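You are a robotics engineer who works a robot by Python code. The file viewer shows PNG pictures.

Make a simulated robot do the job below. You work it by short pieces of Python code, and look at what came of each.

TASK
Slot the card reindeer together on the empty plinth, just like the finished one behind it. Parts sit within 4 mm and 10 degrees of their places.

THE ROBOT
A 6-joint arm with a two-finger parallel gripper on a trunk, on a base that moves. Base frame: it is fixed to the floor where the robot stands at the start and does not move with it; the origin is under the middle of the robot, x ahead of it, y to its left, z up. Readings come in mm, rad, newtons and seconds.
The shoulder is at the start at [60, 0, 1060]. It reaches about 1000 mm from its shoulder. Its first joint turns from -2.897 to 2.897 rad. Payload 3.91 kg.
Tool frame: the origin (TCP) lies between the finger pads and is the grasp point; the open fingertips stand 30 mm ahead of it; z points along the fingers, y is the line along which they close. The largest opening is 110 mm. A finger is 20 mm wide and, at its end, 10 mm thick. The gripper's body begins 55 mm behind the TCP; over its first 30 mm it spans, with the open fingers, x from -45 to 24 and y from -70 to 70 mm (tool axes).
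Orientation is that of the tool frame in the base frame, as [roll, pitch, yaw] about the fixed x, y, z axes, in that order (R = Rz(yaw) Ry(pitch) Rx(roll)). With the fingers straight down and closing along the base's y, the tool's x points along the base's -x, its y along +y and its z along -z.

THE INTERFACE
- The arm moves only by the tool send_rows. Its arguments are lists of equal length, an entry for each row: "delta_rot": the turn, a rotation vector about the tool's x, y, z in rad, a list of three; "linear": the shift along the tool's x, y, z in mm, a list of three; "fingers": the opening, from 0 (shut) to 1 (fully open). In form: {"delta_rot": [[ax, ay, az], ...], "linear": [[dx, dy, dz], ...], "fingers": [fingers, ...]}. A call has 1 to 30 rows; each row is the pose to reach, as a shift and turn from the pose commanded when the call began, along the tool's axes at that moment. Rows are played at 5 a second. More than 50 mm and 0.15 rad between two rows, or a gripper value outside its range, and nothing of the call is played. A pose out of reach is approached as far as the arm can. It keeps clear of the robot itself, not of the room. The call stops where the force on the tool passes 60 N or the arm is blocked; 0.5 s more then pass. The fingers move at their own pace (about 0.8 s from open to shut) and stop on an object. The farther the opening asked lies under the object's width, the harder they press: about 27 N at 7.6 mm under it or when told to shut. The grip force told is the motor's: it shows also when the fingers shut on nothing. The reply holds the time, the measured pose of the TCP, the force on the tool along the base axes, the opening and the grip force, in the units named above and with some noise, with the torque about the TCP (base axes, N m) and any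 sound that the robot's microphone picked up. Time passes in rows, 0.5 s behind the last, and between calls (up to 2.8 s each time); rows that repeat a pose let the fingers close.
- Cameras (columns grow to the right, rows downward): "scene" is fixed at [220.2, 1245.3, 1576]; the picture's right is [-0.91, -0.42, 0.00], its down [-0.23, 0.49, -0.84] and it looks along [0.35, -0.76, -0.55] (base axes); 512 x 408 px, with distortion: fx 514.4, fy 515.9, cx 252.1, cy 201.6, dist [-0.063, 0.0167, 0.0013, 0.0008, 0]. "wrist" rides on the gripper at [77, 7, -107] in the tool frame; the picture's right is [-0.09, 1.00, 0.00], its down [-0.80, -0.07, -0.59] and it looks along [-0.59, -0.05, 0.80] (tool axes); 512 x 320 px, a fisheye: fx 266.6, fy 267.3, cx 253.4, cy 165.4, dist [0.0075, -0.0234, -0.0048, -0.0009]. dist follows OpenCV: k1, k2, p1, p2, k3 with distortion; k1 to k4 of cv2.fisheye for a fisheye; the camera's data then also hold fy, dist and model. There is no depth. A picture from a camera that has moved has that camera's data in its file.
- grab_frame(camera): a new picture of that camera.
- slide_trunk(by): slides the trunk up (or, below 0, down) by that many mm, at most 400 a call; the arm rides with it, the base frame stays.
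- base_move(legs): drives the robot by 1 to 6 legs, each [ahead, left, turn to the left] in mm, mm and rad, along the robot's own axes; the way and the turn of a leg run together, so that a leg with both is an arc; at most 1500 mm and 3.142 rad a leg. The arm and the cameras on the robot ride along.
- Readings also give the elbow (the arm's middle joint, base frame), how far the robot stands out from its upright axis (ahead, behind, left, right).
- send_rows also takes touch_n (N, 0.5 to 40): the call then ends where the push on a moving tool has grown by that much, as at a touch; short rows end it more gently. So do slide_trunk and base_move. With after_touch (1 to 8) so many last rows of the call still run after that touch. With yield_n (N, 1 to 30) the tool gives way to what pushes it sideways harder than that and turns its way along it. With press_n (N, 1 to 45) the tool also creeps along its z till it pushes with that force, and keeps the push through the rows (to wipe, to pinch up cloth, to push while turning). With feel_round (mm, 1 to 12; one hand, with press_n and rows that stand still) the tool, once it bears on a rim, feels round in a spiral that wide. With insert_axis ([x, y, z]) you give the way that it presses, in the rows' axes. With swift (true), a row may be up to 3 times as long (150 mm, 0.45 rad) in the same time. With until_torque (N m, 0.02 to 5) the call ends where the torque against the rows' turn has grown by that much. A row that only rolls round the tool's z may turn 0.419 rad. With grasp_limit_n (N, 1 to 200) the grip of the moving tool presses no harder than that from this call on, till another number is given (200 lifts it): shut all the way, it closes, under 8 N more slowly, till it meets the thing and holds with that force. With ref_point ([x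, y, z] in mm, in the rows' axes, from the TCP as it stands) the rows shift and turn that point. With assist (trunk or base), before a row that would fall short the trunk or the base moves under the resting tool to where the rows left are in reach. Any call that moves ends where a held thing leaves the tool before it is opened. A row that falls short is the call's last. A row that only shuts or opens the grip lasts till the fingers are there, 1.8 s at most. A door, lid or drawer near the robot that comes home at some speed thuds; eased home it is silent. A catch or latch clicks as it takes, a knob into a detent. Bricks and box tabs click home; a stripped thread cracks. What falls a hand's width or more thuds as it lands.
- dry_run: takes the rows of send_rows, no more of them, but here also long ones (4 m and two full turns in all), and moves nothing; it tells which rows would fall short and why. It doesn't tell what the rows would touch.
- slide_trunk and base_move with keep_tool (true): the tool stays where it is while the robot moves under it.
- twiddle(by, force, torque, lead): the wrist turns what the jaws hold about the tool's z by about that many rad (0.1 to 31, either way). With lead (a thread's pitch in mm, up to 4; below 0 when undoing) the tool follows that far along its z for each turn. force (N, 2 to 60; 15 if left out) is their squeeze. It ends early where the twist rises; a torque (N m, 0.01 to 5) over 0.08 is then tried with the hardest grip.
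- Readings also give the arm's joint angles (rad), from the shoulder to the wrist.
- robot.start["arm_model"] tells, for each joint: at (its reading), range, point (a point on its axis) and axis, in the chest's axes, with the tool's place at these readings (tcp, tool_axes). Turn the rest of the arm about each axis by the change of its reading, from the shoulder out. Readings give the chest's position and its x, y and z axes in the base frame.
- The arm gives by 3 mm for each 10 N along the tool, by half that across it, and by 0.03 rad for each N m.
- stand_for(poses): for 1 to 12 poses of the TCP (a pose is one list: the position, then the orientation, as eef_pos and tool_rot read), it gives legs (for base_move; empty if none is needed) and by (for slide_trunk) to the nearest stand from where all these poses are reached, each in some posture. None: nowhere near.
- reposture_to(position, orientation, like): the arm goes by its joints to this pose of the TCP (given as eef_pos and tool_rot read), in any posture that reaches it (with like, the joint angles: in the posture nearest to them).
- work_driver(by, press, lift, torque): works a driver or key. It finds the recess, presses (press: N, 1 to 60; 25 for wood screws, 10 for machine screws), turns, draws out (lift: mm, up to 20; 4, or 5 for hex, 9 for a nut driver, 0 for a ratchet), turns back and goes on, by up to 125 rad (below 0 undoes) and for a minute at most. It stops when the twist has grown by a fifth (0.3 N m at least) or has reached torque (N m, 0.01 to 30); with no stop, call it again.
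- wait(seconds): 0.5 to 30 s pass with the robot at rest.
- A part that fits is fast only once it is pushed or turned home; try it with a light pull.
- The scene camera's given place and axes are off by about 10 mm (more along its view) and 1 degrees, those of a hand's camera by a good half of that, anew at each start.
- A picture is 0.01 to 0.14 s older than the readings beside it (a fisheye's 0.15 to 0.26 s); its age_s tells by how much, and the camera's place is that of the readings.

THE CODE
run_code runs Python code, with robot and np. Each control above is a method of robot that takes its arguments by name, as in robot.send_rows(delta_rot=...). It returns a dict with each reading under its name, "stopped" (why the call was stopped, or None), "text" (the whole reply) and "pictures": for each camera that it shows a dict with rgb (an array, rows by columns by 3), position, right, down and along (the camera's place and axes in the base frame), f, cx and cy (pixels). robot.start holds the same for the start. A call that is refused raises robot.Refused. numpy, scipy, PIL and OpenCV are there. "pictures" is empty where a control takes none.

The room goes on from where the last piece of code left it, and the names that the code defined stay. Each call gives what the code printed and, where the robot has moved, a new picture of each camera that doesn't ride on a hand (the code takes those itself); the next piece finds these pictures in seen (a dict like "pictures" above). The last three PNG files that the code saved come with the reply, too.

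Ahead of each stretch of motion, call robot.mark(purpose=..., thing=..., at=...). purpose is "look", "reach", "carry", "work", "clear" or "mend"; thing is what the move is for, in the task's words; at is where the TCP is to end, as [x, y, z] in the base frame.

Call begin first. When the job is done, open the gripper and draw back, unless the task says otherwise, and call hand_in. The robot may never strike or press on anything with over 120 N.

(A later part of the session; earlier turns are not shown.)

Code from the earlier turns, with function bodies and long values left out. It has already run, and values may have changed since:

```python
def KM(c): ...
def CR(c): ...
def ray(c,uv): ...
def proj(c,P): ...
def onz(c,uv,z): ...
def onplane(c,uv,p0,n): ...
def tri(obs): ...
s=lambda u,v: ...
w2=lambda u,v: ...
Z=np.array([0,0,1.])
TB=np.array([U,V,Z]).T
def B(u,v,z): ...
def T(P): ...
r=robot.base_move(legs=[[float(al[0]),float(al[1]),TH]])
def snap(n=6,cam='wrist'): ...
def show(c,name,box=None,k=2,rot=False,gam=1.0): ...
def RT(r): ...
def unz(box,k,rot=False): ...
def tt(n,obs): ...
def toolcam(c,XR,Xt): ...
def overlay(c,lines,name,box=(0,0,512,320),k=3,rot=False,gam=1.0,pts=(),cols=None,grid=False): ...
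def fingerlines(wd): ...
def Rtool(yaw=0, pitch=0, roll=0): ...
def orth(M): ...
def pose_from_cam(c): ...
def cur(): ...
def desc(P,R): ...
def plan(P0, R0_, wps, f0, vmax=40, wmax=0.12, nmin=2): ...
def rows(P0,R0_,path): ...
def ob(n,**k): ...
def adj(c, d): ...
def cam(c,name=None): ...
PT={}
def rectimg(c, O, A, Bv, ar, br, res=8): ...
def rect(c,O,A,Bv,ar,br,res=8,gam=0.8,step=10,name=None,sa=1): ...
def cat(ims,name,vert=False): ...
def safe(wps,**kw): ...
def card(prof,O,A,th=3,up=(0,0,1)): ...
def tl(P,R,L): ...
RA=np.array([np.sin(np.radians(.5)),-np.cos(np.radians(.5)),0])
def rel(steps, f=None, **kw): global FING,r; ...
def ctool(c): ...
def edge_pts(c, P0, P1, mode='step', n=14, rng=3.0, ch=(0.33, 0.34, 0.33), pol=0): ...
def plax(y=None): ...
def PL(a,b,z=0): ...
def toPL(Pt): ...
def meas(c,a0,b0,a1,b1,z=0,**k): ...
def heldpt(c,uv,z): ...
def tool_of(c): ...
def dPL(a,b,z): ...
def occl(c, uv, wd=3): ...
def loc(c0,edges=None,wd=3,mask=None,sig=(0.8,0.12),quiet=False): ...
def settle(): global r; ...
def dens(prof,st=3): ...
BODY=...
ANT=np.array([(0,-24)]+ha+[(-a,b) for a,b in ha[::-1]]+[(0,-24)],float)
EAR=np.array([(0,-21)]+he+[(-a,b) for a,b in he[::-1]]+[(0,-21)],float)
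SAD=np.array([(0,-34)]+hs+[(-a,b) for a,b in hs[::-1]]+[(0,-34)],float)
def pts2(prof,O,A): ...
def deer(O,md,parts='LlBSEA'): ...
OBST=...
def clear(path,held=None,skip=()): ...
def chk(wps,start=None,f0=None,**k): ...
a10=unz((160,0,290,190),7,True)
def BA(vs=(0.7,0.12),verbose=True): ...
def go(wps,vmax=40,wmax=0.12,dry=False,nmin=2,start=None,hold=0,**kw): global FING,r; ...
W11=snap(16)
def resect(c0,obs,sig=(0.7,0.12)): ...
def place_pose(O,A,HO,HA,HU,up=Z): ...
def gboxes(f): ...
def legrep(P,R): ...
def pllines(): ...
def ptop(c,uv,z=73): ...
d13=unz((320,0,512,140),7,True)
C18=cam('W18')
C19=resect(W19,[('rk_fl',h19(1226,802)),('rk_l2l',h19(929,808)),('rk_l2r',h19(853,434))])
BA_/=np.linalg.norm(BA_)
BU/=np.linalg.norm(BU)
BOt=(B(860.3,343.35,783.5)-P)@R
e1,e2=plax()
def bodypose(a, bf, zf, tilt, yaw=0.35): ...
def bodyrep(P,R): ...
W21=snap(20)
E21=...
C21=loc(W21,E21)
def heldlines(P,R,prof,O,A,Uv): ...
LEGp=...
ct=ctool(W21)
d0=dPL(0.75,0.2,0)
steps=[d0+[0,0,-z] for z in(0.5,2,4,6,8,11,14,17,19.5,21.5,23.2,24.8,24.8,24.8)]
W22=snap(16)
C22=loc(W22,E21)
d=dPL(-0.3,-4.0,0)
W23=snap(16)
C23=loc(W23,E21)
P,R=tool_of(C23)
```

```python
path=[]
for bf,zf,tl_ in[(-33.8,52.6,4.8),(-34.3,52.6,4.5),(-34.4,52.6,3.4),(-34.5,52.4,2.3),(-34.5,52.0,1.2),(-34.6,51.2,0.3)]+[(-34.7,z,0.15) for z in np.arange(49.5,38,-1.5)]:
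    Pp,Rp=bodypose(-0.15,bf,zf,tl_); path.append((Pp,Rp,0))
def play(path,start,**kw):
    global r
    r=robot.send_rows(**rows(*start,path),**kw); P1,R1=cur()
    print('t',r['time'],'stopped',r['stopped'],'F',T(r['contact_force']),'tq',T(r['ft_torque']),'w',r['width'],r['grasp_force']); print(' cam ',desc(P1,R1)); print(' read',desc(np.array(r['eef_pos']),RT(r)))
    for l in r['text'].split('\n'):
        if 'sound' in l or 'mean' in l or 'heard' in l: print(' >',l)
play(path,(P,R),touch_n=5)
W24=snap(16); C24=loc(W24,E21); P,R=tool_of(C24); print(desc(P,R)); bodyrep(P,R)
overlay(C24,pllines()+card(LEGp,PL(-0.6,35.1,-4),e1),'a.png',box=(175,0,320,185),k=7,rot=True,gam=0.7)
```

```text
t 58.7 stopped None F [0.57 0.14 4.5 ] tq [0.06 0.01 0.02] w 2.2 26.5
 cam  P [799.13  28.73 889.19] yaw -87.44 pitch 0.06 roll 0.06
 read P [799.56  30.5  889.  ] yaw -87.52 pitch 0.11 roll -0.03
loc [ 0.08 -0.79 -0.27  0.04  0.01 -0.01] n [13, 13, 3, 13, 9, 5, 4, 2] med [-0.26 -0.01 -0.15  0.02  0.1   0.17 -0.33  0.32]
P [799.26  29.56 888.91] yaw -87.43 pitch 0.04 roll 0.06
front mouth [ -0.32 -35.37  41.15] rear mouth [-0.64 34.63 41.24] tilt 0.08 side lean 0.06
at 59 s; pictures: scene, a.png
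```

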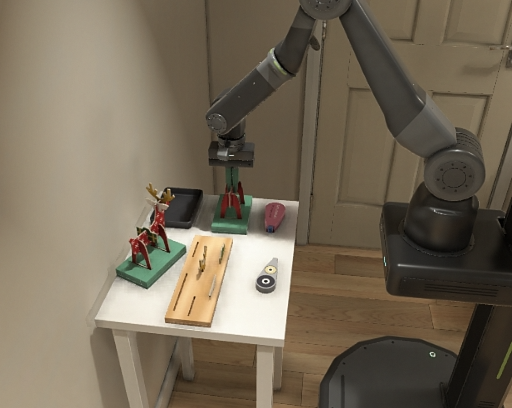

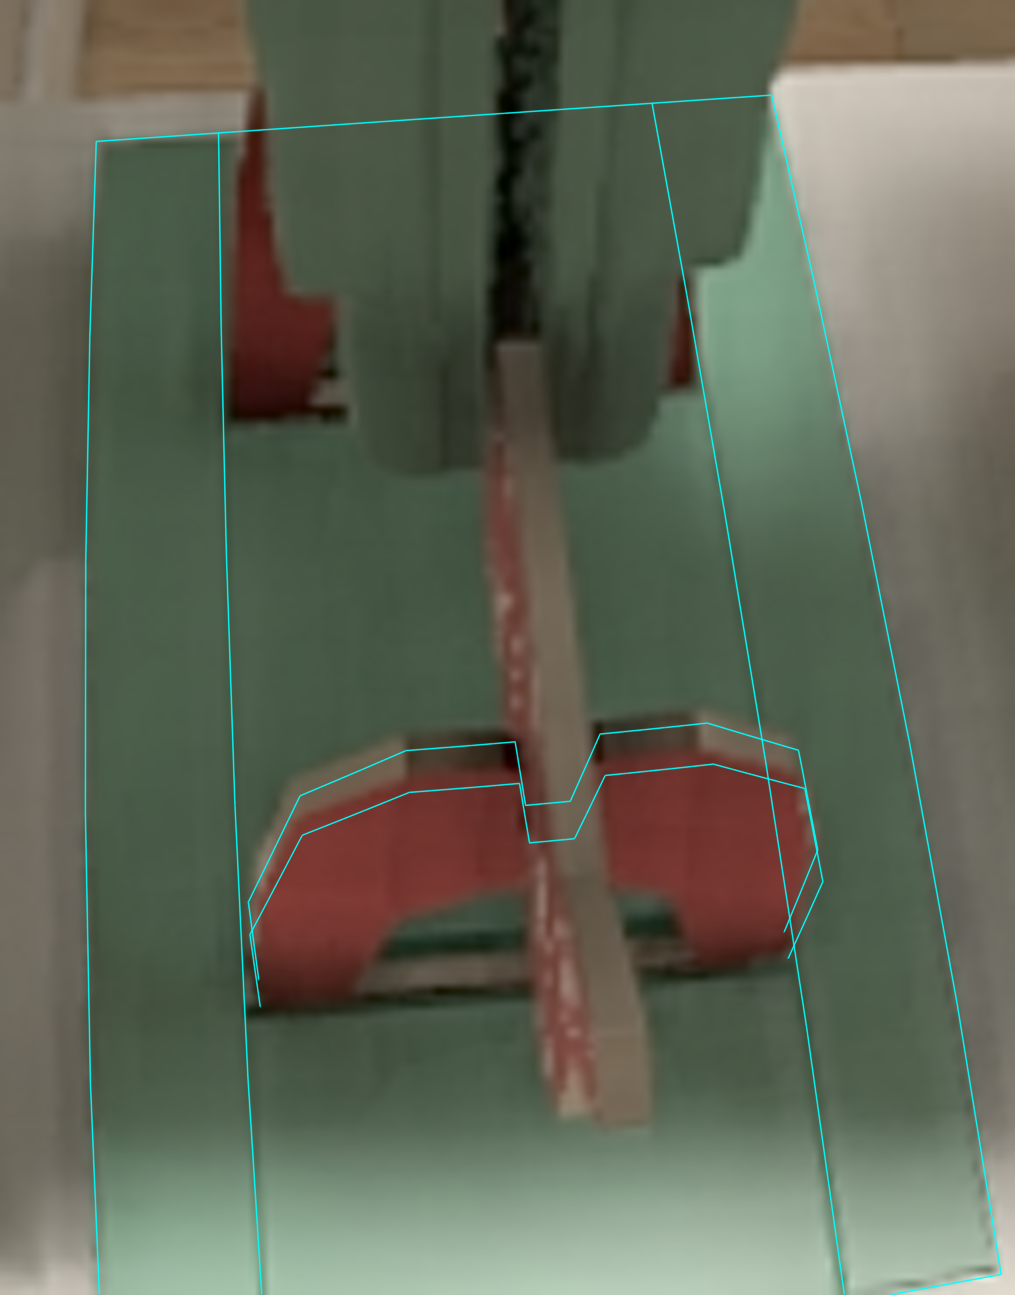

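```python
robot.mark(purpose='clear',thing='body piece',at=B(799.3,30,935).tolist())
rel([(0,0.3,1.0),(0,0.4,1.7),(0,0.4,1.7)])
rel([(0,0,0)],f=26)
rel([(0,0,6),(0,2,20),(0,6,40),(0,10,52),(0,10,52)])
W25=snap(20); C25=loc(W25,E21,wd=26); P,R=tool_of(C25); print(desc(P,R))
BODYs=np.array([(-47,83),(-7.4,82),(-5.7,71),(-2.3,71),(-0.6,82),(15,82.3),(25,88),(31,110),(33,128.3),(36.7,128.3),(38.4,117.6),(41.8,117.6),(43.5,128.3),(51.8,128.3),(53.5,117.6),(56.9,117.6),(58.6,128.3),(63,128.3)],float)
overlay(C25,pllines()+card(LEGp,PL(-0.6,35,-4),e1)+card(BODYs,PL(-0.45,0,-1),-e2),'a.png',box=(175,0,320,220),k=6,rot=True,gam=0.7)
S25=snap(16,'scene'); show(S25,'s.png',box=(195,140,275,245),k=10,gam=0.8)
```

```text
t 59.4 stopped None F [ 0.51 -0.05  2.4 ] tq [ 0.06 -0.03  0.02] w 2.2 27.2
 cam  P [797.83  29.84 890.52] yaw -87.40 pitch 0.10 roll -0.14
 read P [799.11  29.07 889.6 ] yaw -87.52 pitch 0.11 roll -0.15
t 60.2 stopped None F [-0.76  0.24  0.  ] tq [ 0.02 -0.01 -0.01] w 26.0 0.1
 cam  P [797.87  30.56 889.06] yaw -87.36 pitch 0.12 roll 0.00
 read P [798.23  28.93 889.  ] yaw -87.52 pitch -0.00 roll -0.03
 > mean force: [0.07, 0.24, 1.34]
t 61.5 stopped None F [0.05 0.82 0.3 ] tq [-0.02  0.02 -0.01] w 26.0 0.0
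 cam  P [796.1   41.02 940.13] yaw -87.41 pitch 0.10 roll -0.02
 read P [796.99  40.65 939.6 ] yaw -87.52 pitch 0.11 roll -0.03
loc [ 2.49  0.08  2.33 -0.01  0.03 -0.  ] n [9, 12, 6, 13, 13, 6, 6, 6] med [-0.15  0.03 -0.06  0.05 -0.06  0.21 -0.04 -0.09]
P [798.56  39.43 938.33] yaw -87.40 pitch 0.10 roll -0.04
at 62 s; pictures: scene, a.png, s.png
```

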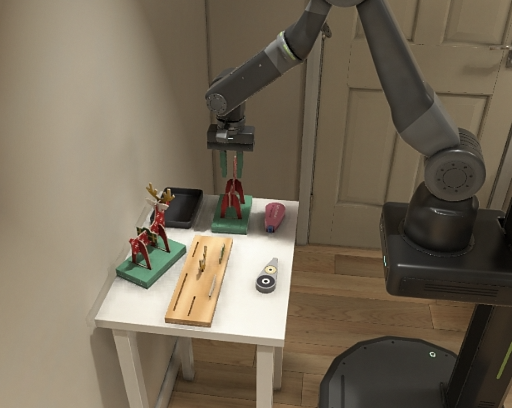

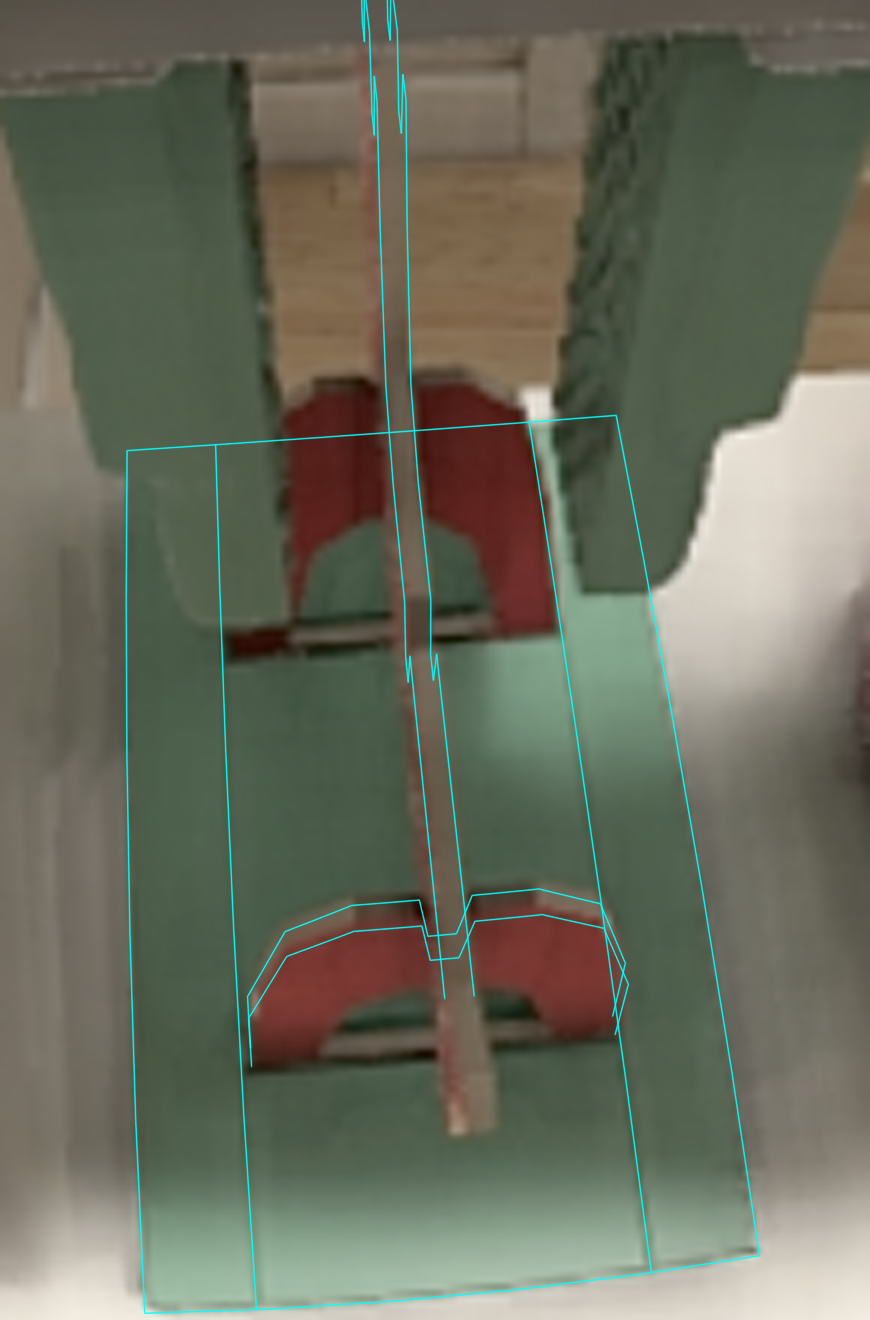

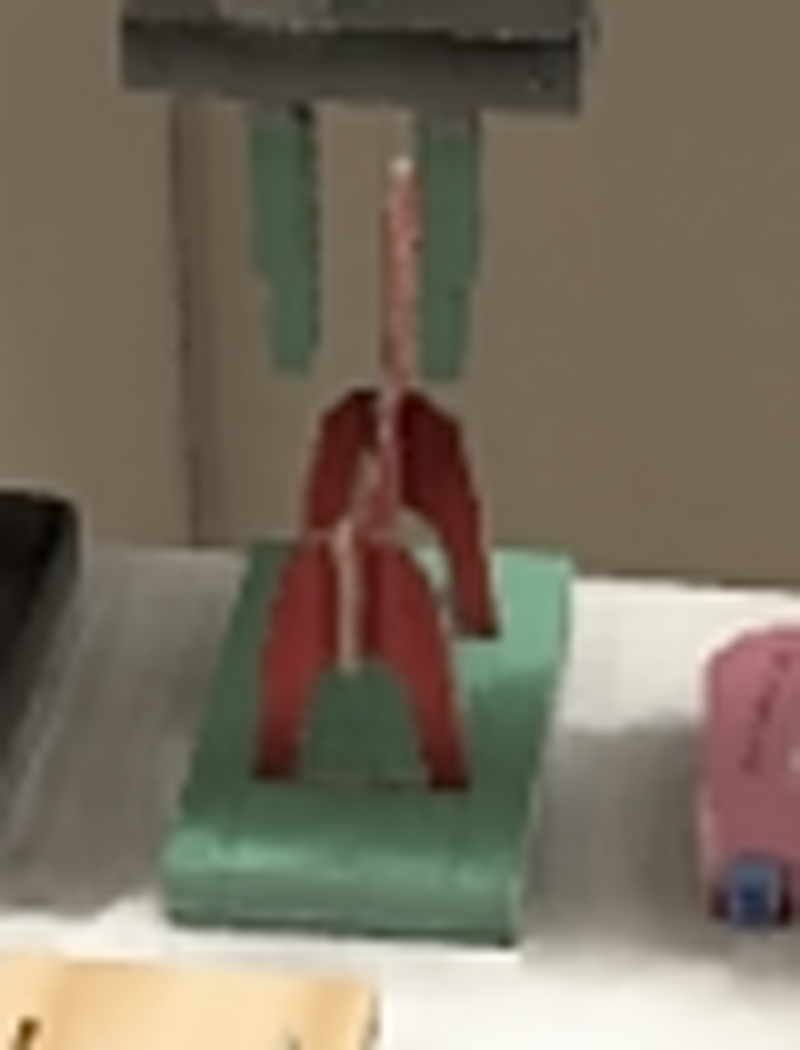

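```python
C2=cam('W2'); C13=cam('W13'); C10=cam('W10'); C1=cam('W1')
C11r=adj(cam(W11),np.array([0.26,0.5,0,0,0,0.08]))
print('sad top W13',[T(onz(C13,d13(*x),z)) for x,z in[((630,50),817.5),((728,52),817.5),((778,45),810.5),((893,45),810.5),((543,42),810.5)]])
print('ear top W13',[T(onz(C13,d13(*x),z)) for x,z in[((68,32),807),((297,40),807)]])
print('sad top W10',[T(onz(C10,a10(*x),z)) for x,z in[((786,367),810.5),((808,535),817.5),((807,660),817.5),((793,789),810.5)]])
print('ant top W10',[T(onz(C10,a10(*x),z)) for x,z in[((607,845),842),((608,895),842),((610,1225),842),((610,1260),842),((553,960),809)]])
i1=rect(C2,(826.0,264,0),RA,Z,(-48,48),(788,848),13,step=5)
i2=rect(C2,(792.2,214,0),RA,Z,(-40,40),(788,825),13,step=5)
i3=rect(C2,(791.3,329,0),RA,Z,(-40,40),(788,815),13,step=5)
i1.save('a.png'); cat([i2,i3],'b.png',True)
cat([rect(C18,(794.3,329,0),RA,Z,(-40,40),(788,815),13,step=5,gam=0.6),rect(C19,(794.3,329,0),RA,Z,(-40,40),(788,815),13,step=5,gam=0.6)],'c.png',True)
```

```text
sad top W13 [array([793.64, 221.09, 817.5 ]), array([793.51, 205.44, 817.5 ]), array([793.8 , 201.65, 810.5 ]), array([793.8, 184.5, 810.5]), array([793.93, 241.07, 810.5 ])]
ear top W13 [array([792.72, 361.58, 807.  ]), array([793.07, 295.76, 807.  ])]
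sad top W10 [array([793.76, 184.7 , 810.5 ]), array([793.88, 205.75, 817.5 ]), array([794.24, 222.32, 817.5 ]), array([793.74, 242.39, 810.5 ])]
ant top W10 [array([827.48, 234.75, 842.  ]), array([827.43, 241.06, 842.  ]), array([827.13, 287.05, 842.  ]), array([827.06, 292.52, 842.  ]), array([827.26, 263.62, 809.  ])]
at 62 s; pictures: a.png, b.png, c.png
```

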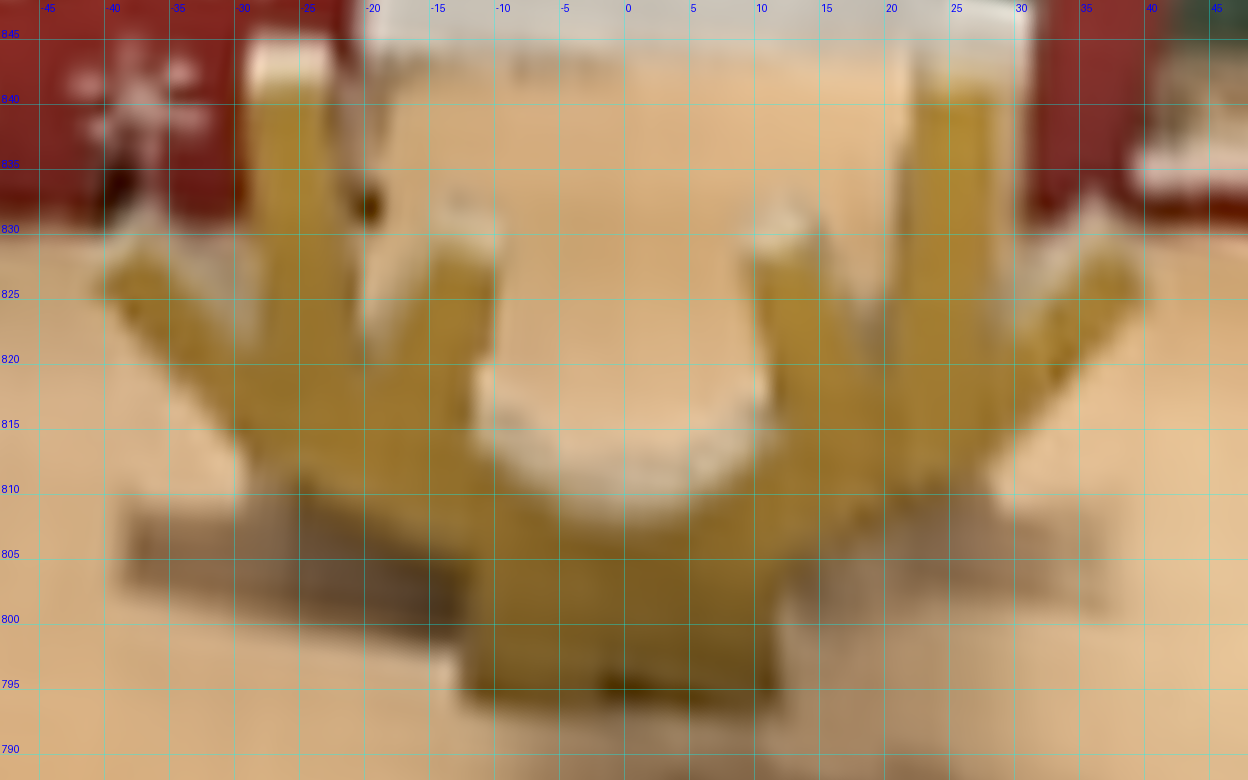

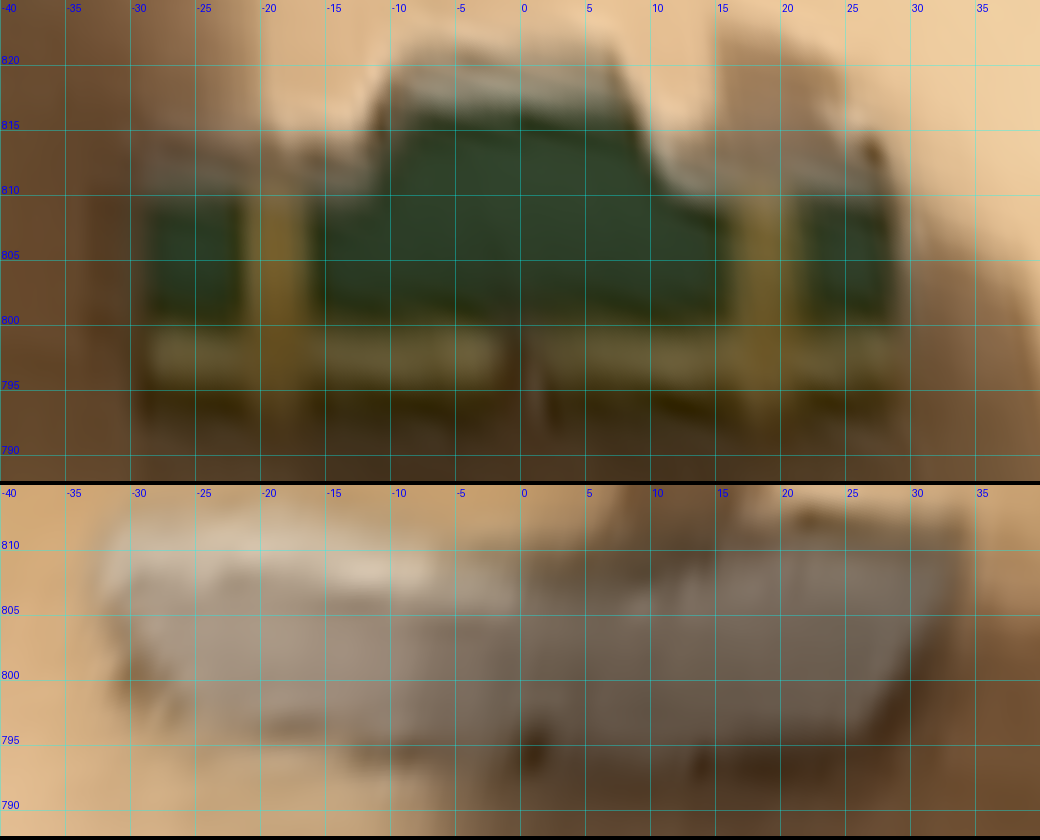

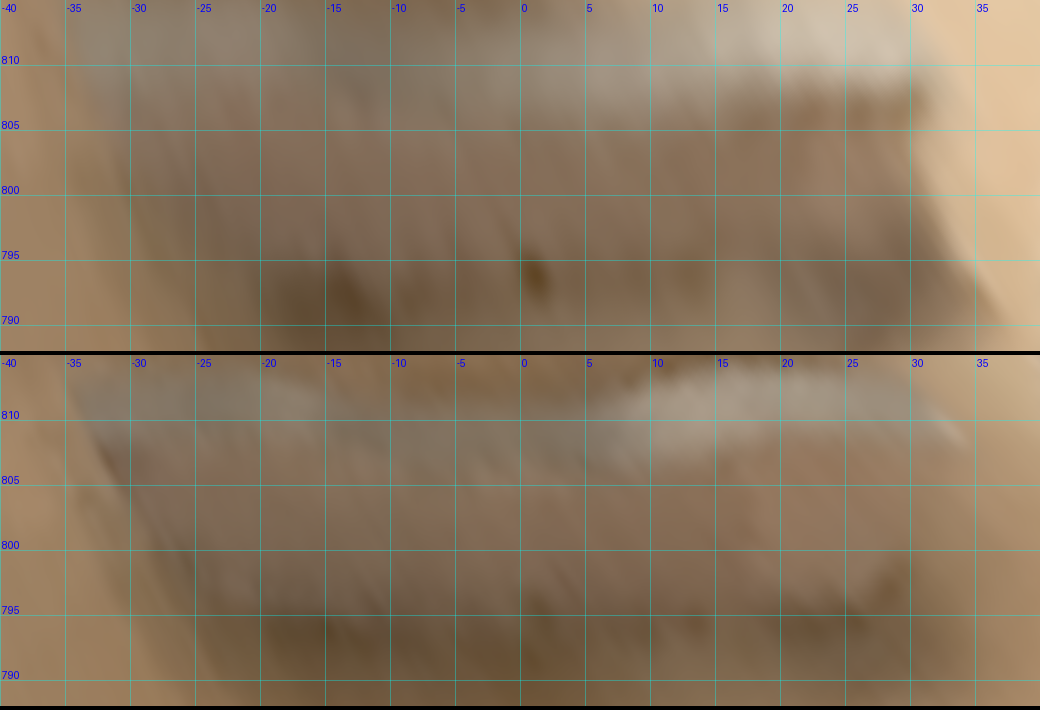

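```python
OBST['new']=np.vstack(list(deer(PL(-0.45,0,-1),-e2,'LlB').values()))
OBST['ant']=pts2(ANT,(827.3,264.1,808.3),RA); OBST['ear']=pts2(EAR,(792.85,328.4,805),RA); OBST['sad']=pts2(SAD,(793.8,213.8,816.6),RA)
Rr=Rtool(-89.5,0)
wp=[(B(797,120,935),Rtool(-88,0),18),(B(794,190,895),Rr,18),(B(793.9,198.8,860),Rr,18)]
FING=18.
chk(wp,start=(P,R)); chk([(B(793.9,198.8,827),Rr,18)],start=wp[-1][:2])
robot.mark(purpose='reach',thing='saddle piece',at=B(793.9,198.8,827).tolist())
go(wp,start=(P,R),hold=2)
W26=snap(20); C26=cam(W26); pts=[TB@PT[n] for n in PT if n[:2] in('rk','mp','tb','ta','pl')]
hs=[(28.8,-22.7),(28.8,-6.9),(11,-6.9),(8.2,0)]; SADp=np.array(hs+[(-a,b) for a,b in hs[::-1]])
overlay(C26,card(SADp,(793.8,213.8,816.6),RA),'a.png',box=(30,0,480,220),k=3,rot=True,gam=0.8,pts=pts)
overlay(C26,card(SADp,(793.8,213.8,816.6),RA),'b.png',box=(200,20,310,200),k=7,rot=True,gam=0.6,pts=pts)
```

```text
clear: new-fing 15.0@6, sad-fing 16.1@20, ant-fing 21.7@20, model-palm 34.2@17 of 21
clear: sad-fing 9.0@2, ant-fing 17.5@3, model-palm 34.2@0 of 5
t 63.8 rows 8 stopped None F [ 0.79 -0.14 -0.1 ] tq [-0.01  0.03 -0.01] w 18.0 0.0
 aim  P [793.9 198.8 860. ] yaw -89.50 pitch -0.00 roll -0.00
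 cam  P [791.94 200.63 862.36] yaw -89.29 pitch 0.05 roll -0.08
 read P [791.95 201.8  862.  ] yaw -89.24 pitch -0.00 roll -0.26
at 64 s; pictures: scene, a.png, b.png
```

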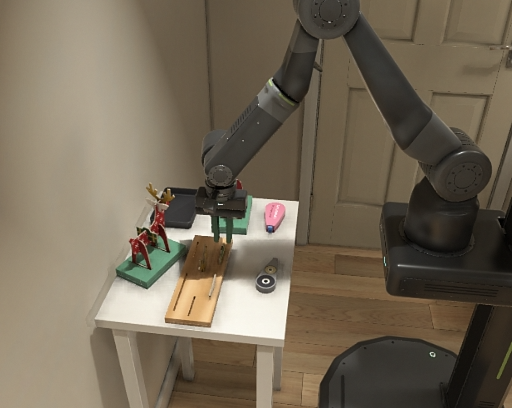

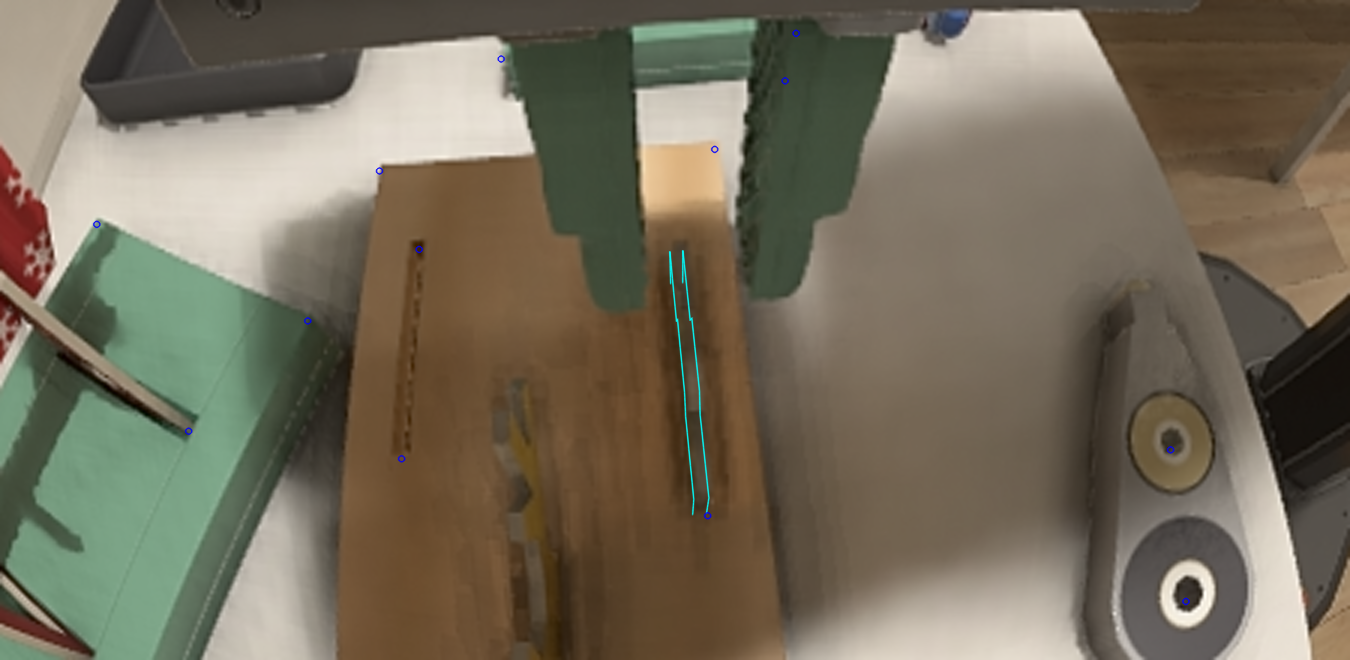

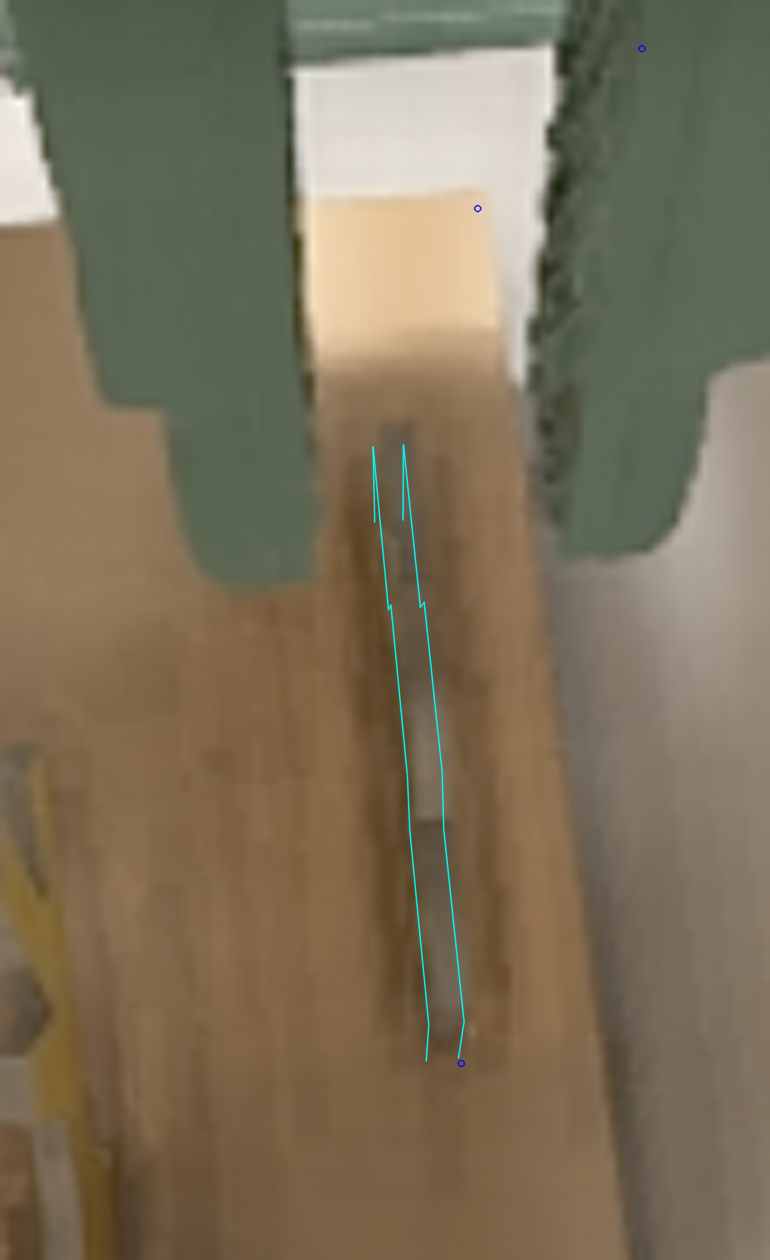

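```python
a26=unz((30,0,480,220),3,True); b26=unz((200,20,310,200),7,True)
C26=resect(W26,[('rk_br',a26(383,165)),('rk_fr',b26(486,190)),('tape1',a26(1188,593)),('tape2',a26(1172,440)),('mp_br',a26(99,217))],sig=(1.2,0.12))
P,R=tool_of(C26); print(desc(P,R))
print([T(onz(C26,b26(*x),z)) for x,z in[((397,422),809.7),((431,820),809.7),((447,1048),793.9)]])
go([(B(793.7,199.2,827.3),Rtool(-89.45,0),18)],vmax=12,start=(P,R),hold=2)
W27=snap(24); C27=cam(W27)
overlay(C27,[],'a.png',box=(30,0,480,220),k=3,rot=True,gam=0.8,pts=pts)
overlay(C27,[],'b.png',box=(200,20,310,220),k=6,rot=True,gam=0.55,pts=pts)
```

```text
resect [ 0.84 -1.88 -0.73  0.03  0.01 -0.01] [ 0.11  0.47  0.26 -0.25 -0.1   0.23 -0.08 -0.34 -0.14 -0.13]
P [792.94 202.53 861.8 ] yaw -89.28 pitch 0.03 roll -0.08
[array([793.96, 184.66, 809.7 ]), array([794.24, 226.04, 809.7 ]), array([793.99, 243.56, 793.9 ])]
t 65.1 rows 6 stopped None F [0.16 0.16 0.1 ] tq [0.02 0.03 0.  ] w 18.0 0.1
 aim  P [793.7 199.2 827.3] yaw -89.45 pitch -0.00 roll -0.00
 cam  P [794.83 196.49 829.06] yaw -89.61 pitch 0.03 roll 0.13
 read P [793.84 196.8  829.1 ] yaw -89.59 pitch 0.06 roll 0.09
at 65 s; pictures: scene, a.png, b.png
```

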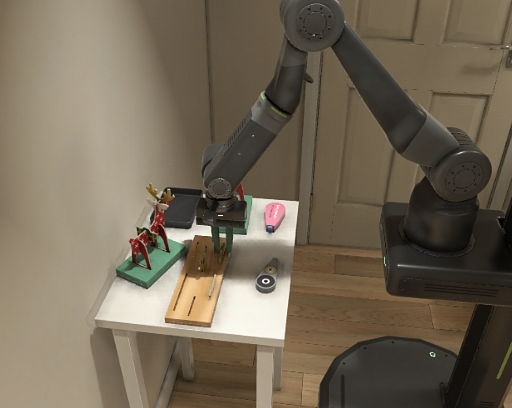

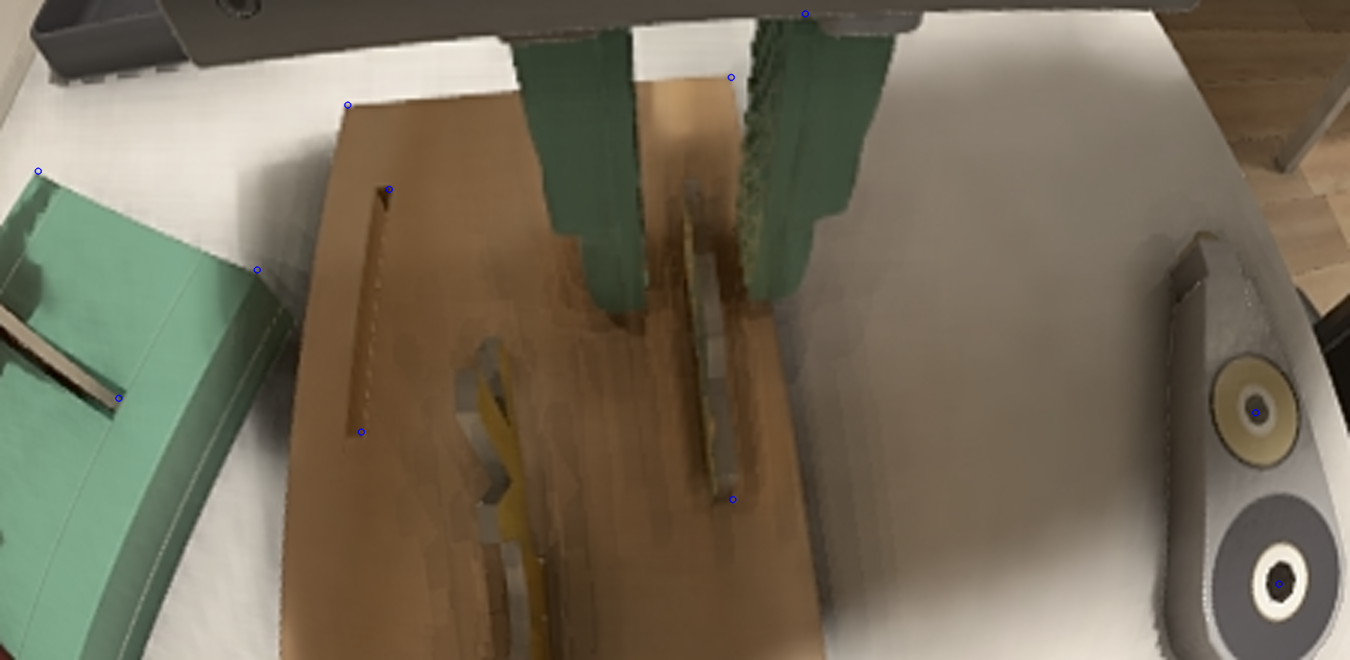

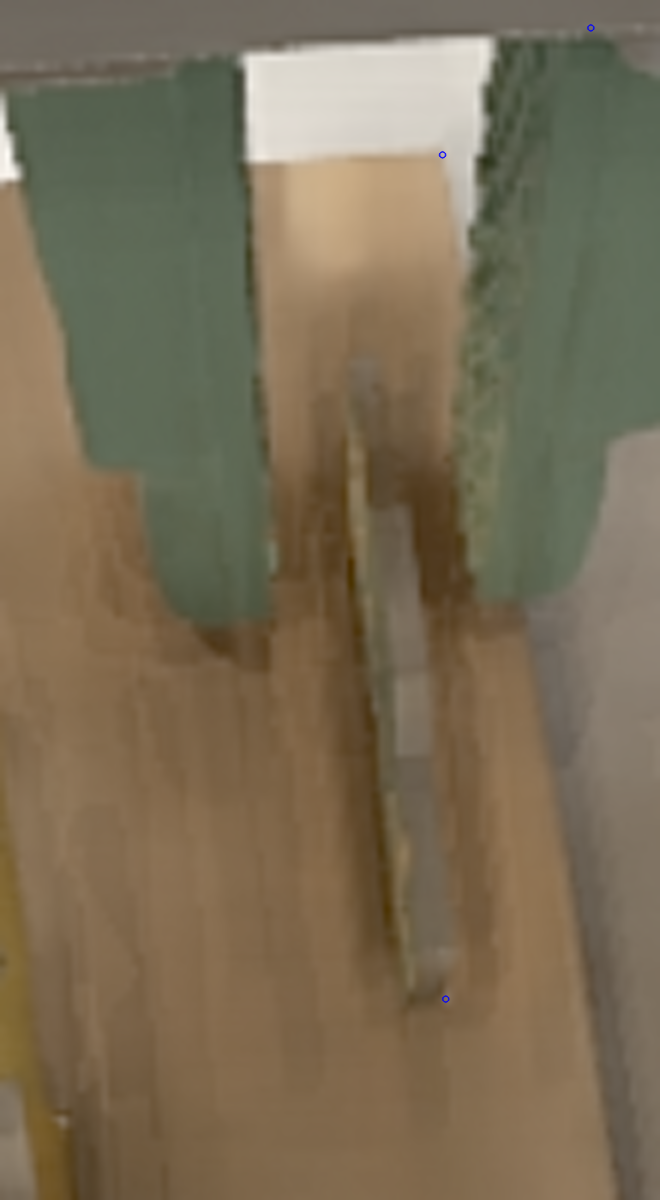

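```python
b27=unz((200,20,310,220),6,True)
C27=resect(W27,[('rk_br',a26(346,106)),('rk_fr',b27(440,151)),('tape1',a26(1280,581)),('tape2',a26(1256,409)),('mp_br',a26(38,172)),('mp_fr',a26(258,271))],sig=(1.2,0.12))
P,R=tool_of(C27); print(desc(P,R))
fs=[((364,355),809.7),((393,505),816.6),((410,672),816.6),((414,757),809.7),((436,950),809.7)]
print([T(onz(C27,b27(*x),z)) for x,z in fs])
rel([(-0.5,0,0)]*3,f=0)
W28=snap(24); C28=cam(W28)
overlay(C28,[],'b.png',box=(200,20,310,220),k=6,rot=True,gam=0.55,pts=pts)
overlay(C28,[],'a.png',box=(30,0,480,220),k=3,rot=True,gam=0.8,pts=pts)
```

```text
resect [-0.04 -0.15 -0.06  0.   -0.    0.34] [-0.36  0.27 -0.18 -0.3   0.09  0.03  0.03 -0.19  0.07 -0.1   0.33  0.29]
P [794.8  196.66 829.01] yaw -89.77 pitch 0.04 roll 0.01
[array([793.84, 184.53, 809.7 ]), array([793.45, 205.39, 816.6 ]), array([793.71, 221.11, 816.6 ]), array([793.61, 225.85, 809.7 ]), array([793.65, 242.64, 809.7 ])]
t 66.3 stopped None F [0.59 0.86 1.  ] tq [-0.02  0.02  0.  ] w 2.4 27.0
 cam  P [795.43 196.56 829.16] yaw -89.57 pitch 0.18 roll 0.12
 read P [794.58 195.83 828.2 ] yaw -89.59 pitch 0.06 roll 0.09
 > mean force: [0.01, 0.13, -0.03]
at 66 s; pictures: scene, b.png, a.png
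```

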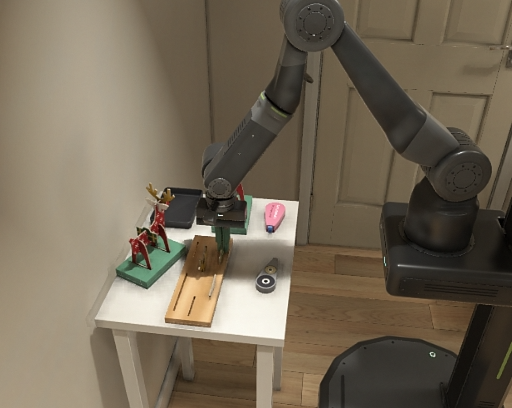

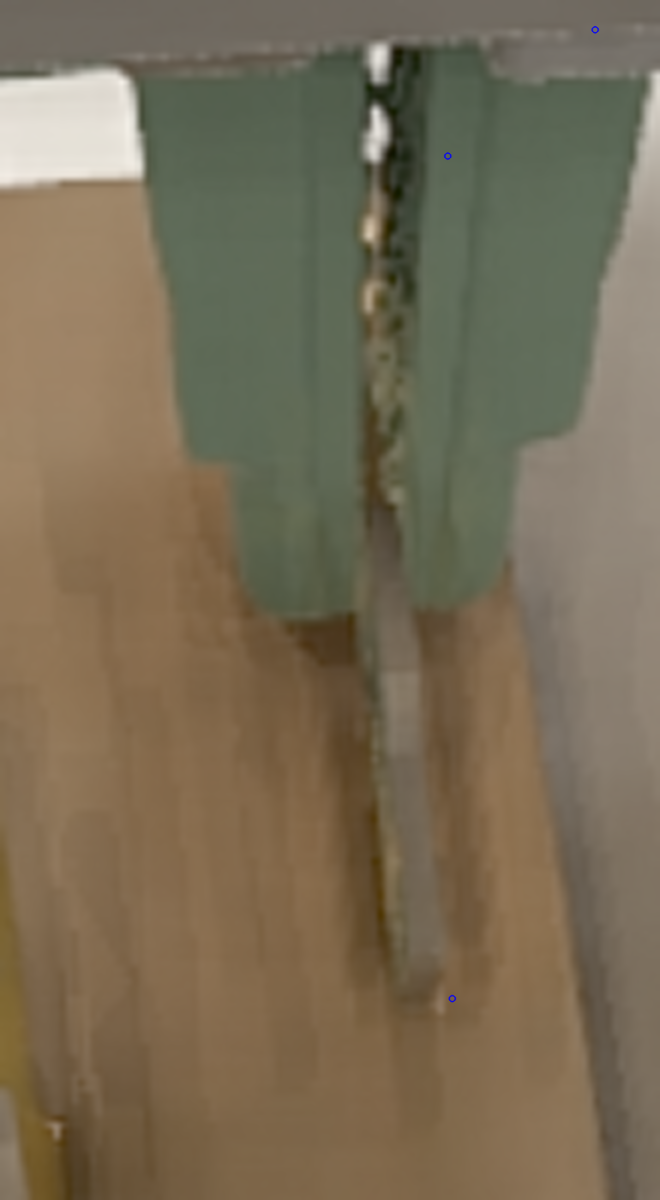

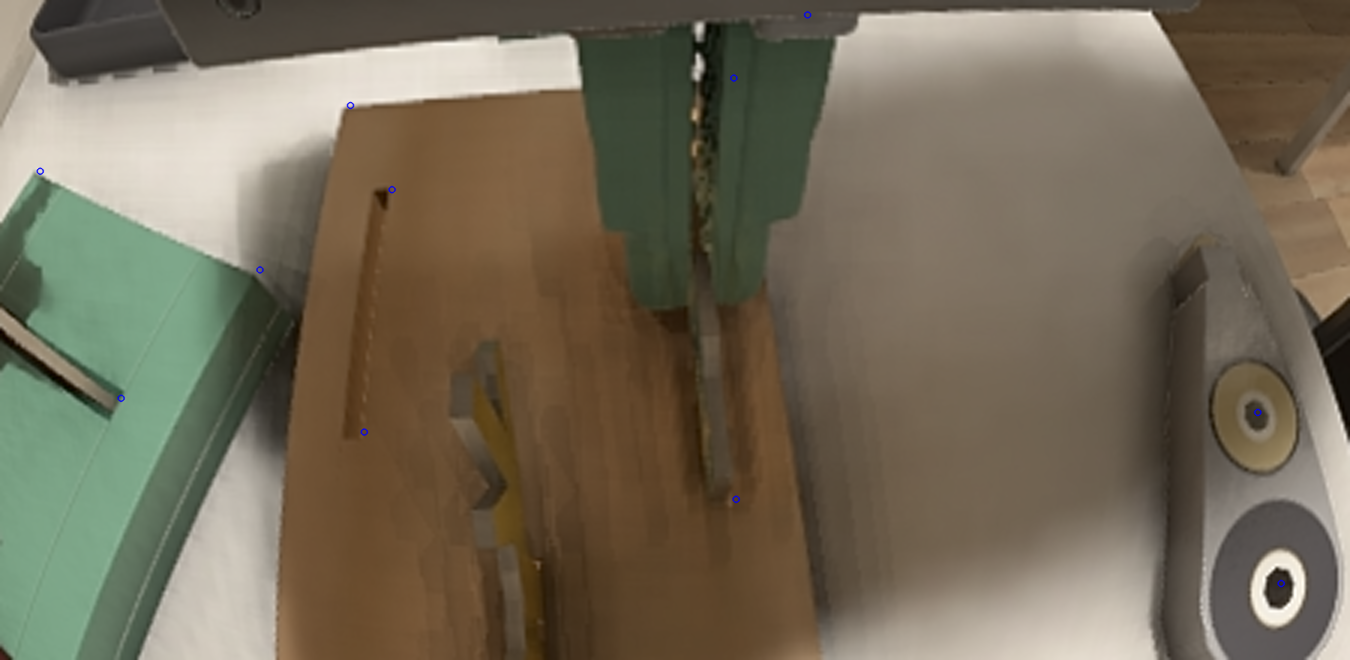

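```python
P,R=tool_of(C27); P=P+B(-0.5,-0.2,0)
def inhand(Ow,P,R):
    O=(TB@np.array(Ow,float)-P)@R; A=(TB@RA)@R; Uv=Z@R; A[1]=0; Uv[1]=0; print('in hand',O,A,Uv); O[1]=-0.15
    return O,A/np.linalg.norm(A),Uv/np.linalg.norm(Uv)
HS=inhand((793.7,213.5,782.9),P,R)
heldsad=HS[0]+dens(SAD)[:,:1]*HS[1]+(dens(SAD)[:,1:]+34)*HS[2]
eb=e1+np.radians(0.3)*e2; eb/=np.linalg.norm(eb)
Pp,Rp=place_pose(PL(-0.45,3.8,88),eb,*HS); print(desc(Pp,Rp))
del OBST['sad']
wp=[(P+B(-0.3,0,5),R,0),(P+B(-0.3,0,22),R,0),(B(792,185,900),Rtool(-62,0),0),(B(808,105,958),Rtool(-12,0),0),(Pp+B(0,8,16),Rp,0),(Pp,Rp,0)]
chk(wp,start=(P,R),held=heldsad)
```

```text
in hand [17.08 -0.52 46.1 ] [-1.  0.  0.] [-0.  0. -1.]
P [815.67  38.46 934.04] yaw 2.60 pitch 0.04 roll -0.00
clear: new-held 6.4@45, new-fing 20.1@45, ant-fing 23.9@0, ant-held 33.8@0, model-palm 34.0@0 of 46
at 66 s; pictures: none, as the robot has not moved
```

```python
robot.mark(purpose='carry',thing='saddle piece',at=(Pp-35*Z).tolist())
go(wp,start=(P,R),vmax=30,hold=2)
W29=snap(20); show(W29,'w.png',k=3,rot=True,gam=0.8)
```

```text
t 70.8 rows 18 stopped None F [-0.75 -0.71 -0.2 ] tq [ 0.04 -0.   -0.04] w 2.4 27.2
 aim  P [815.67  38.46 934.04] yaw 2.60 pitch 0.04 roll -0.00
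 cam  P [814.7   35.92 933.71] yaw 2.60 pitch 0.30 roll 0.07
 read P [816.15  37.23 933.4 ] yaw 2.50 pitch 0.06 roll -0.03
at 71 s; pictures: scene, w.png
```

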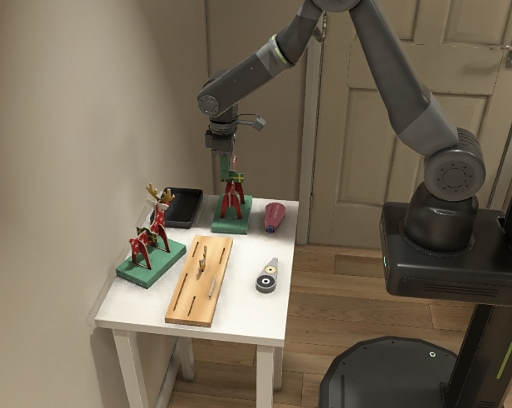

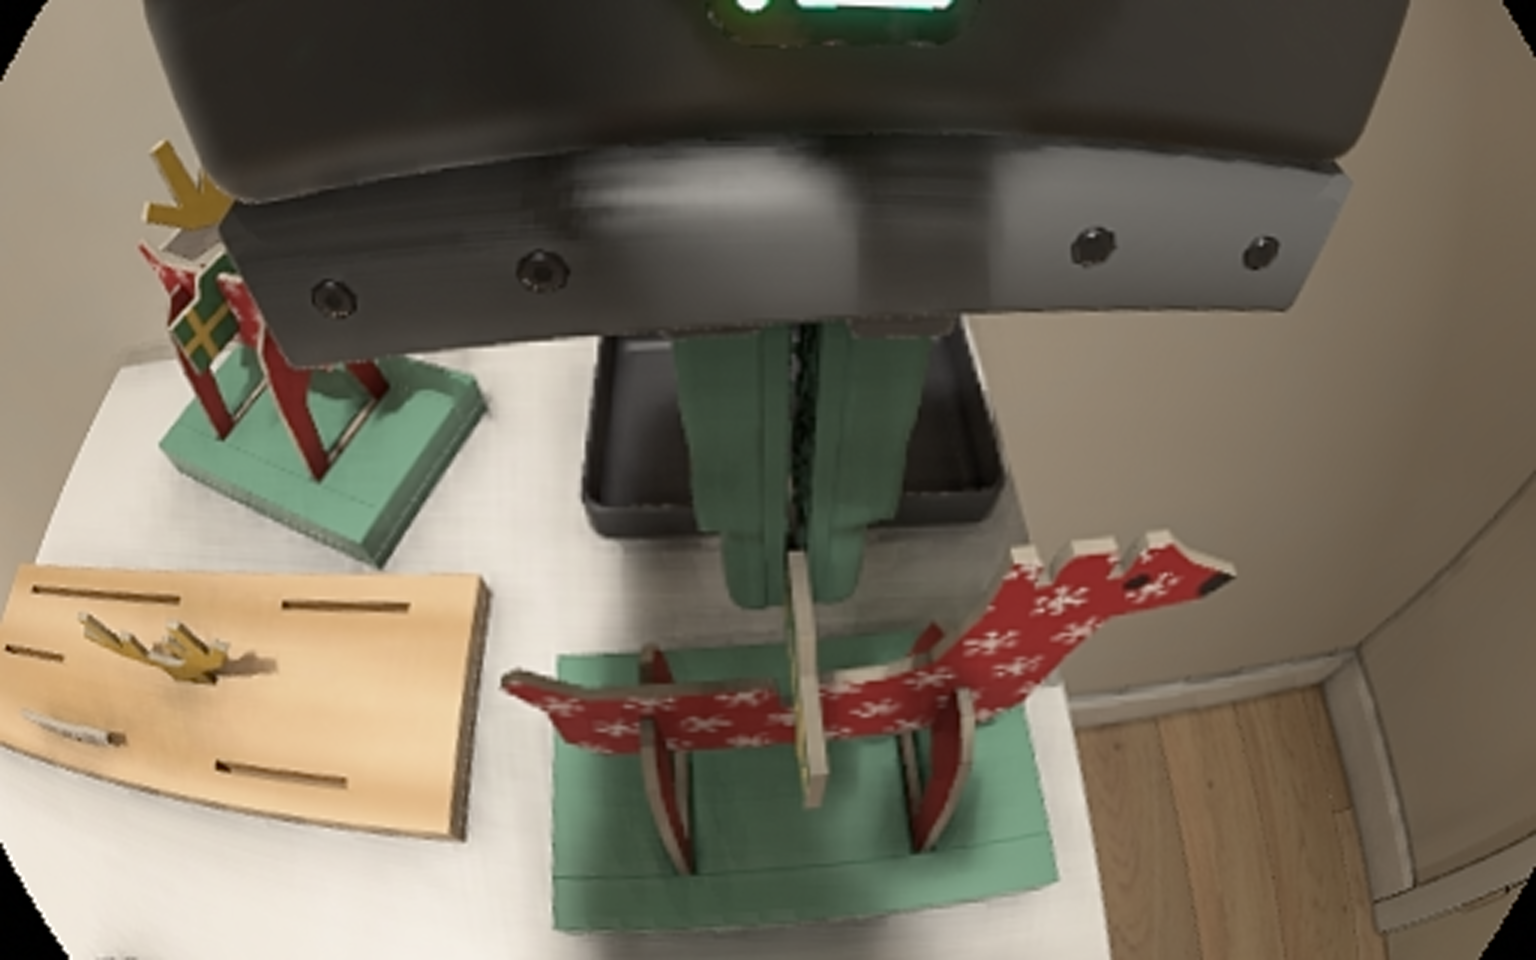

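```python
E29=[((45,72),(45,50),'step'),((45,35),(45,8),'step'),((-45,72),(-45,-72),'step'),((-42,75),(5,75),'step'),((-42,-75),(5,-75),'step'),
     ((-28.7,28),(-28.7,-28),'line'),((-28.7,42),(-28.7,72),'line'),((-28.7,-42),(-28.7,-72),'line')]
C29=loc(W29,E29); P,R=tool_of(C29); print(desc(P,R))
def prep(P,R,H): 
    o=toPL(T(P+R@H[0])); up=T(R@H[2]); A=T(R@H[1]); print('mouth',o,'lean a %.2f b %.2f yaw %.2f'%(np.degrees(up@e1),np.degrees(up@e2),np.degrees(A@e2))); return o
prep(P,R,HS)
hs=[(28.8,0),(28.8,26.8),(11,26.8),(8.2,33.7)]; SADh=np.array([(0,0)]+hs+[(-a,b) for a,b in hs[::-1]]+[(0,0)])
overlay(C29,pllines()+card(BODYs,PL(-0.45,0,-1),-e2)+heldlines(P,R,SADh,*HS),'a.png',box=(90,0,355,160),k=5,rot=True,gam=0.7)
overlay(C29,[],'b.png',box=(215,45,280,145),k=12,rot=True,gam=0.7)
rect(C29,PL(-1.95,0,0),-e2,Z,(-65,95),(35,135),9,name='c.png',step=5)
```

```text
loc [ 1.04  0.18  0.4  -0.01  0.05 -0.02] n [6, 6, 11, 14, 14, 14, 6, 6] med [ 0.03 -0.1   0.42 -0.01  0.   -0.04  0.01  0.1 ]
P [815.15  37.01 933.5 ] yaw 2.63 pitch 0.30 roll 0.05
mouth [-0.82  2.32 87.38] lean a -0.26 b 0.05 yaw 0.33
at 71 s; pictures: a.png, b.png, c.png
```

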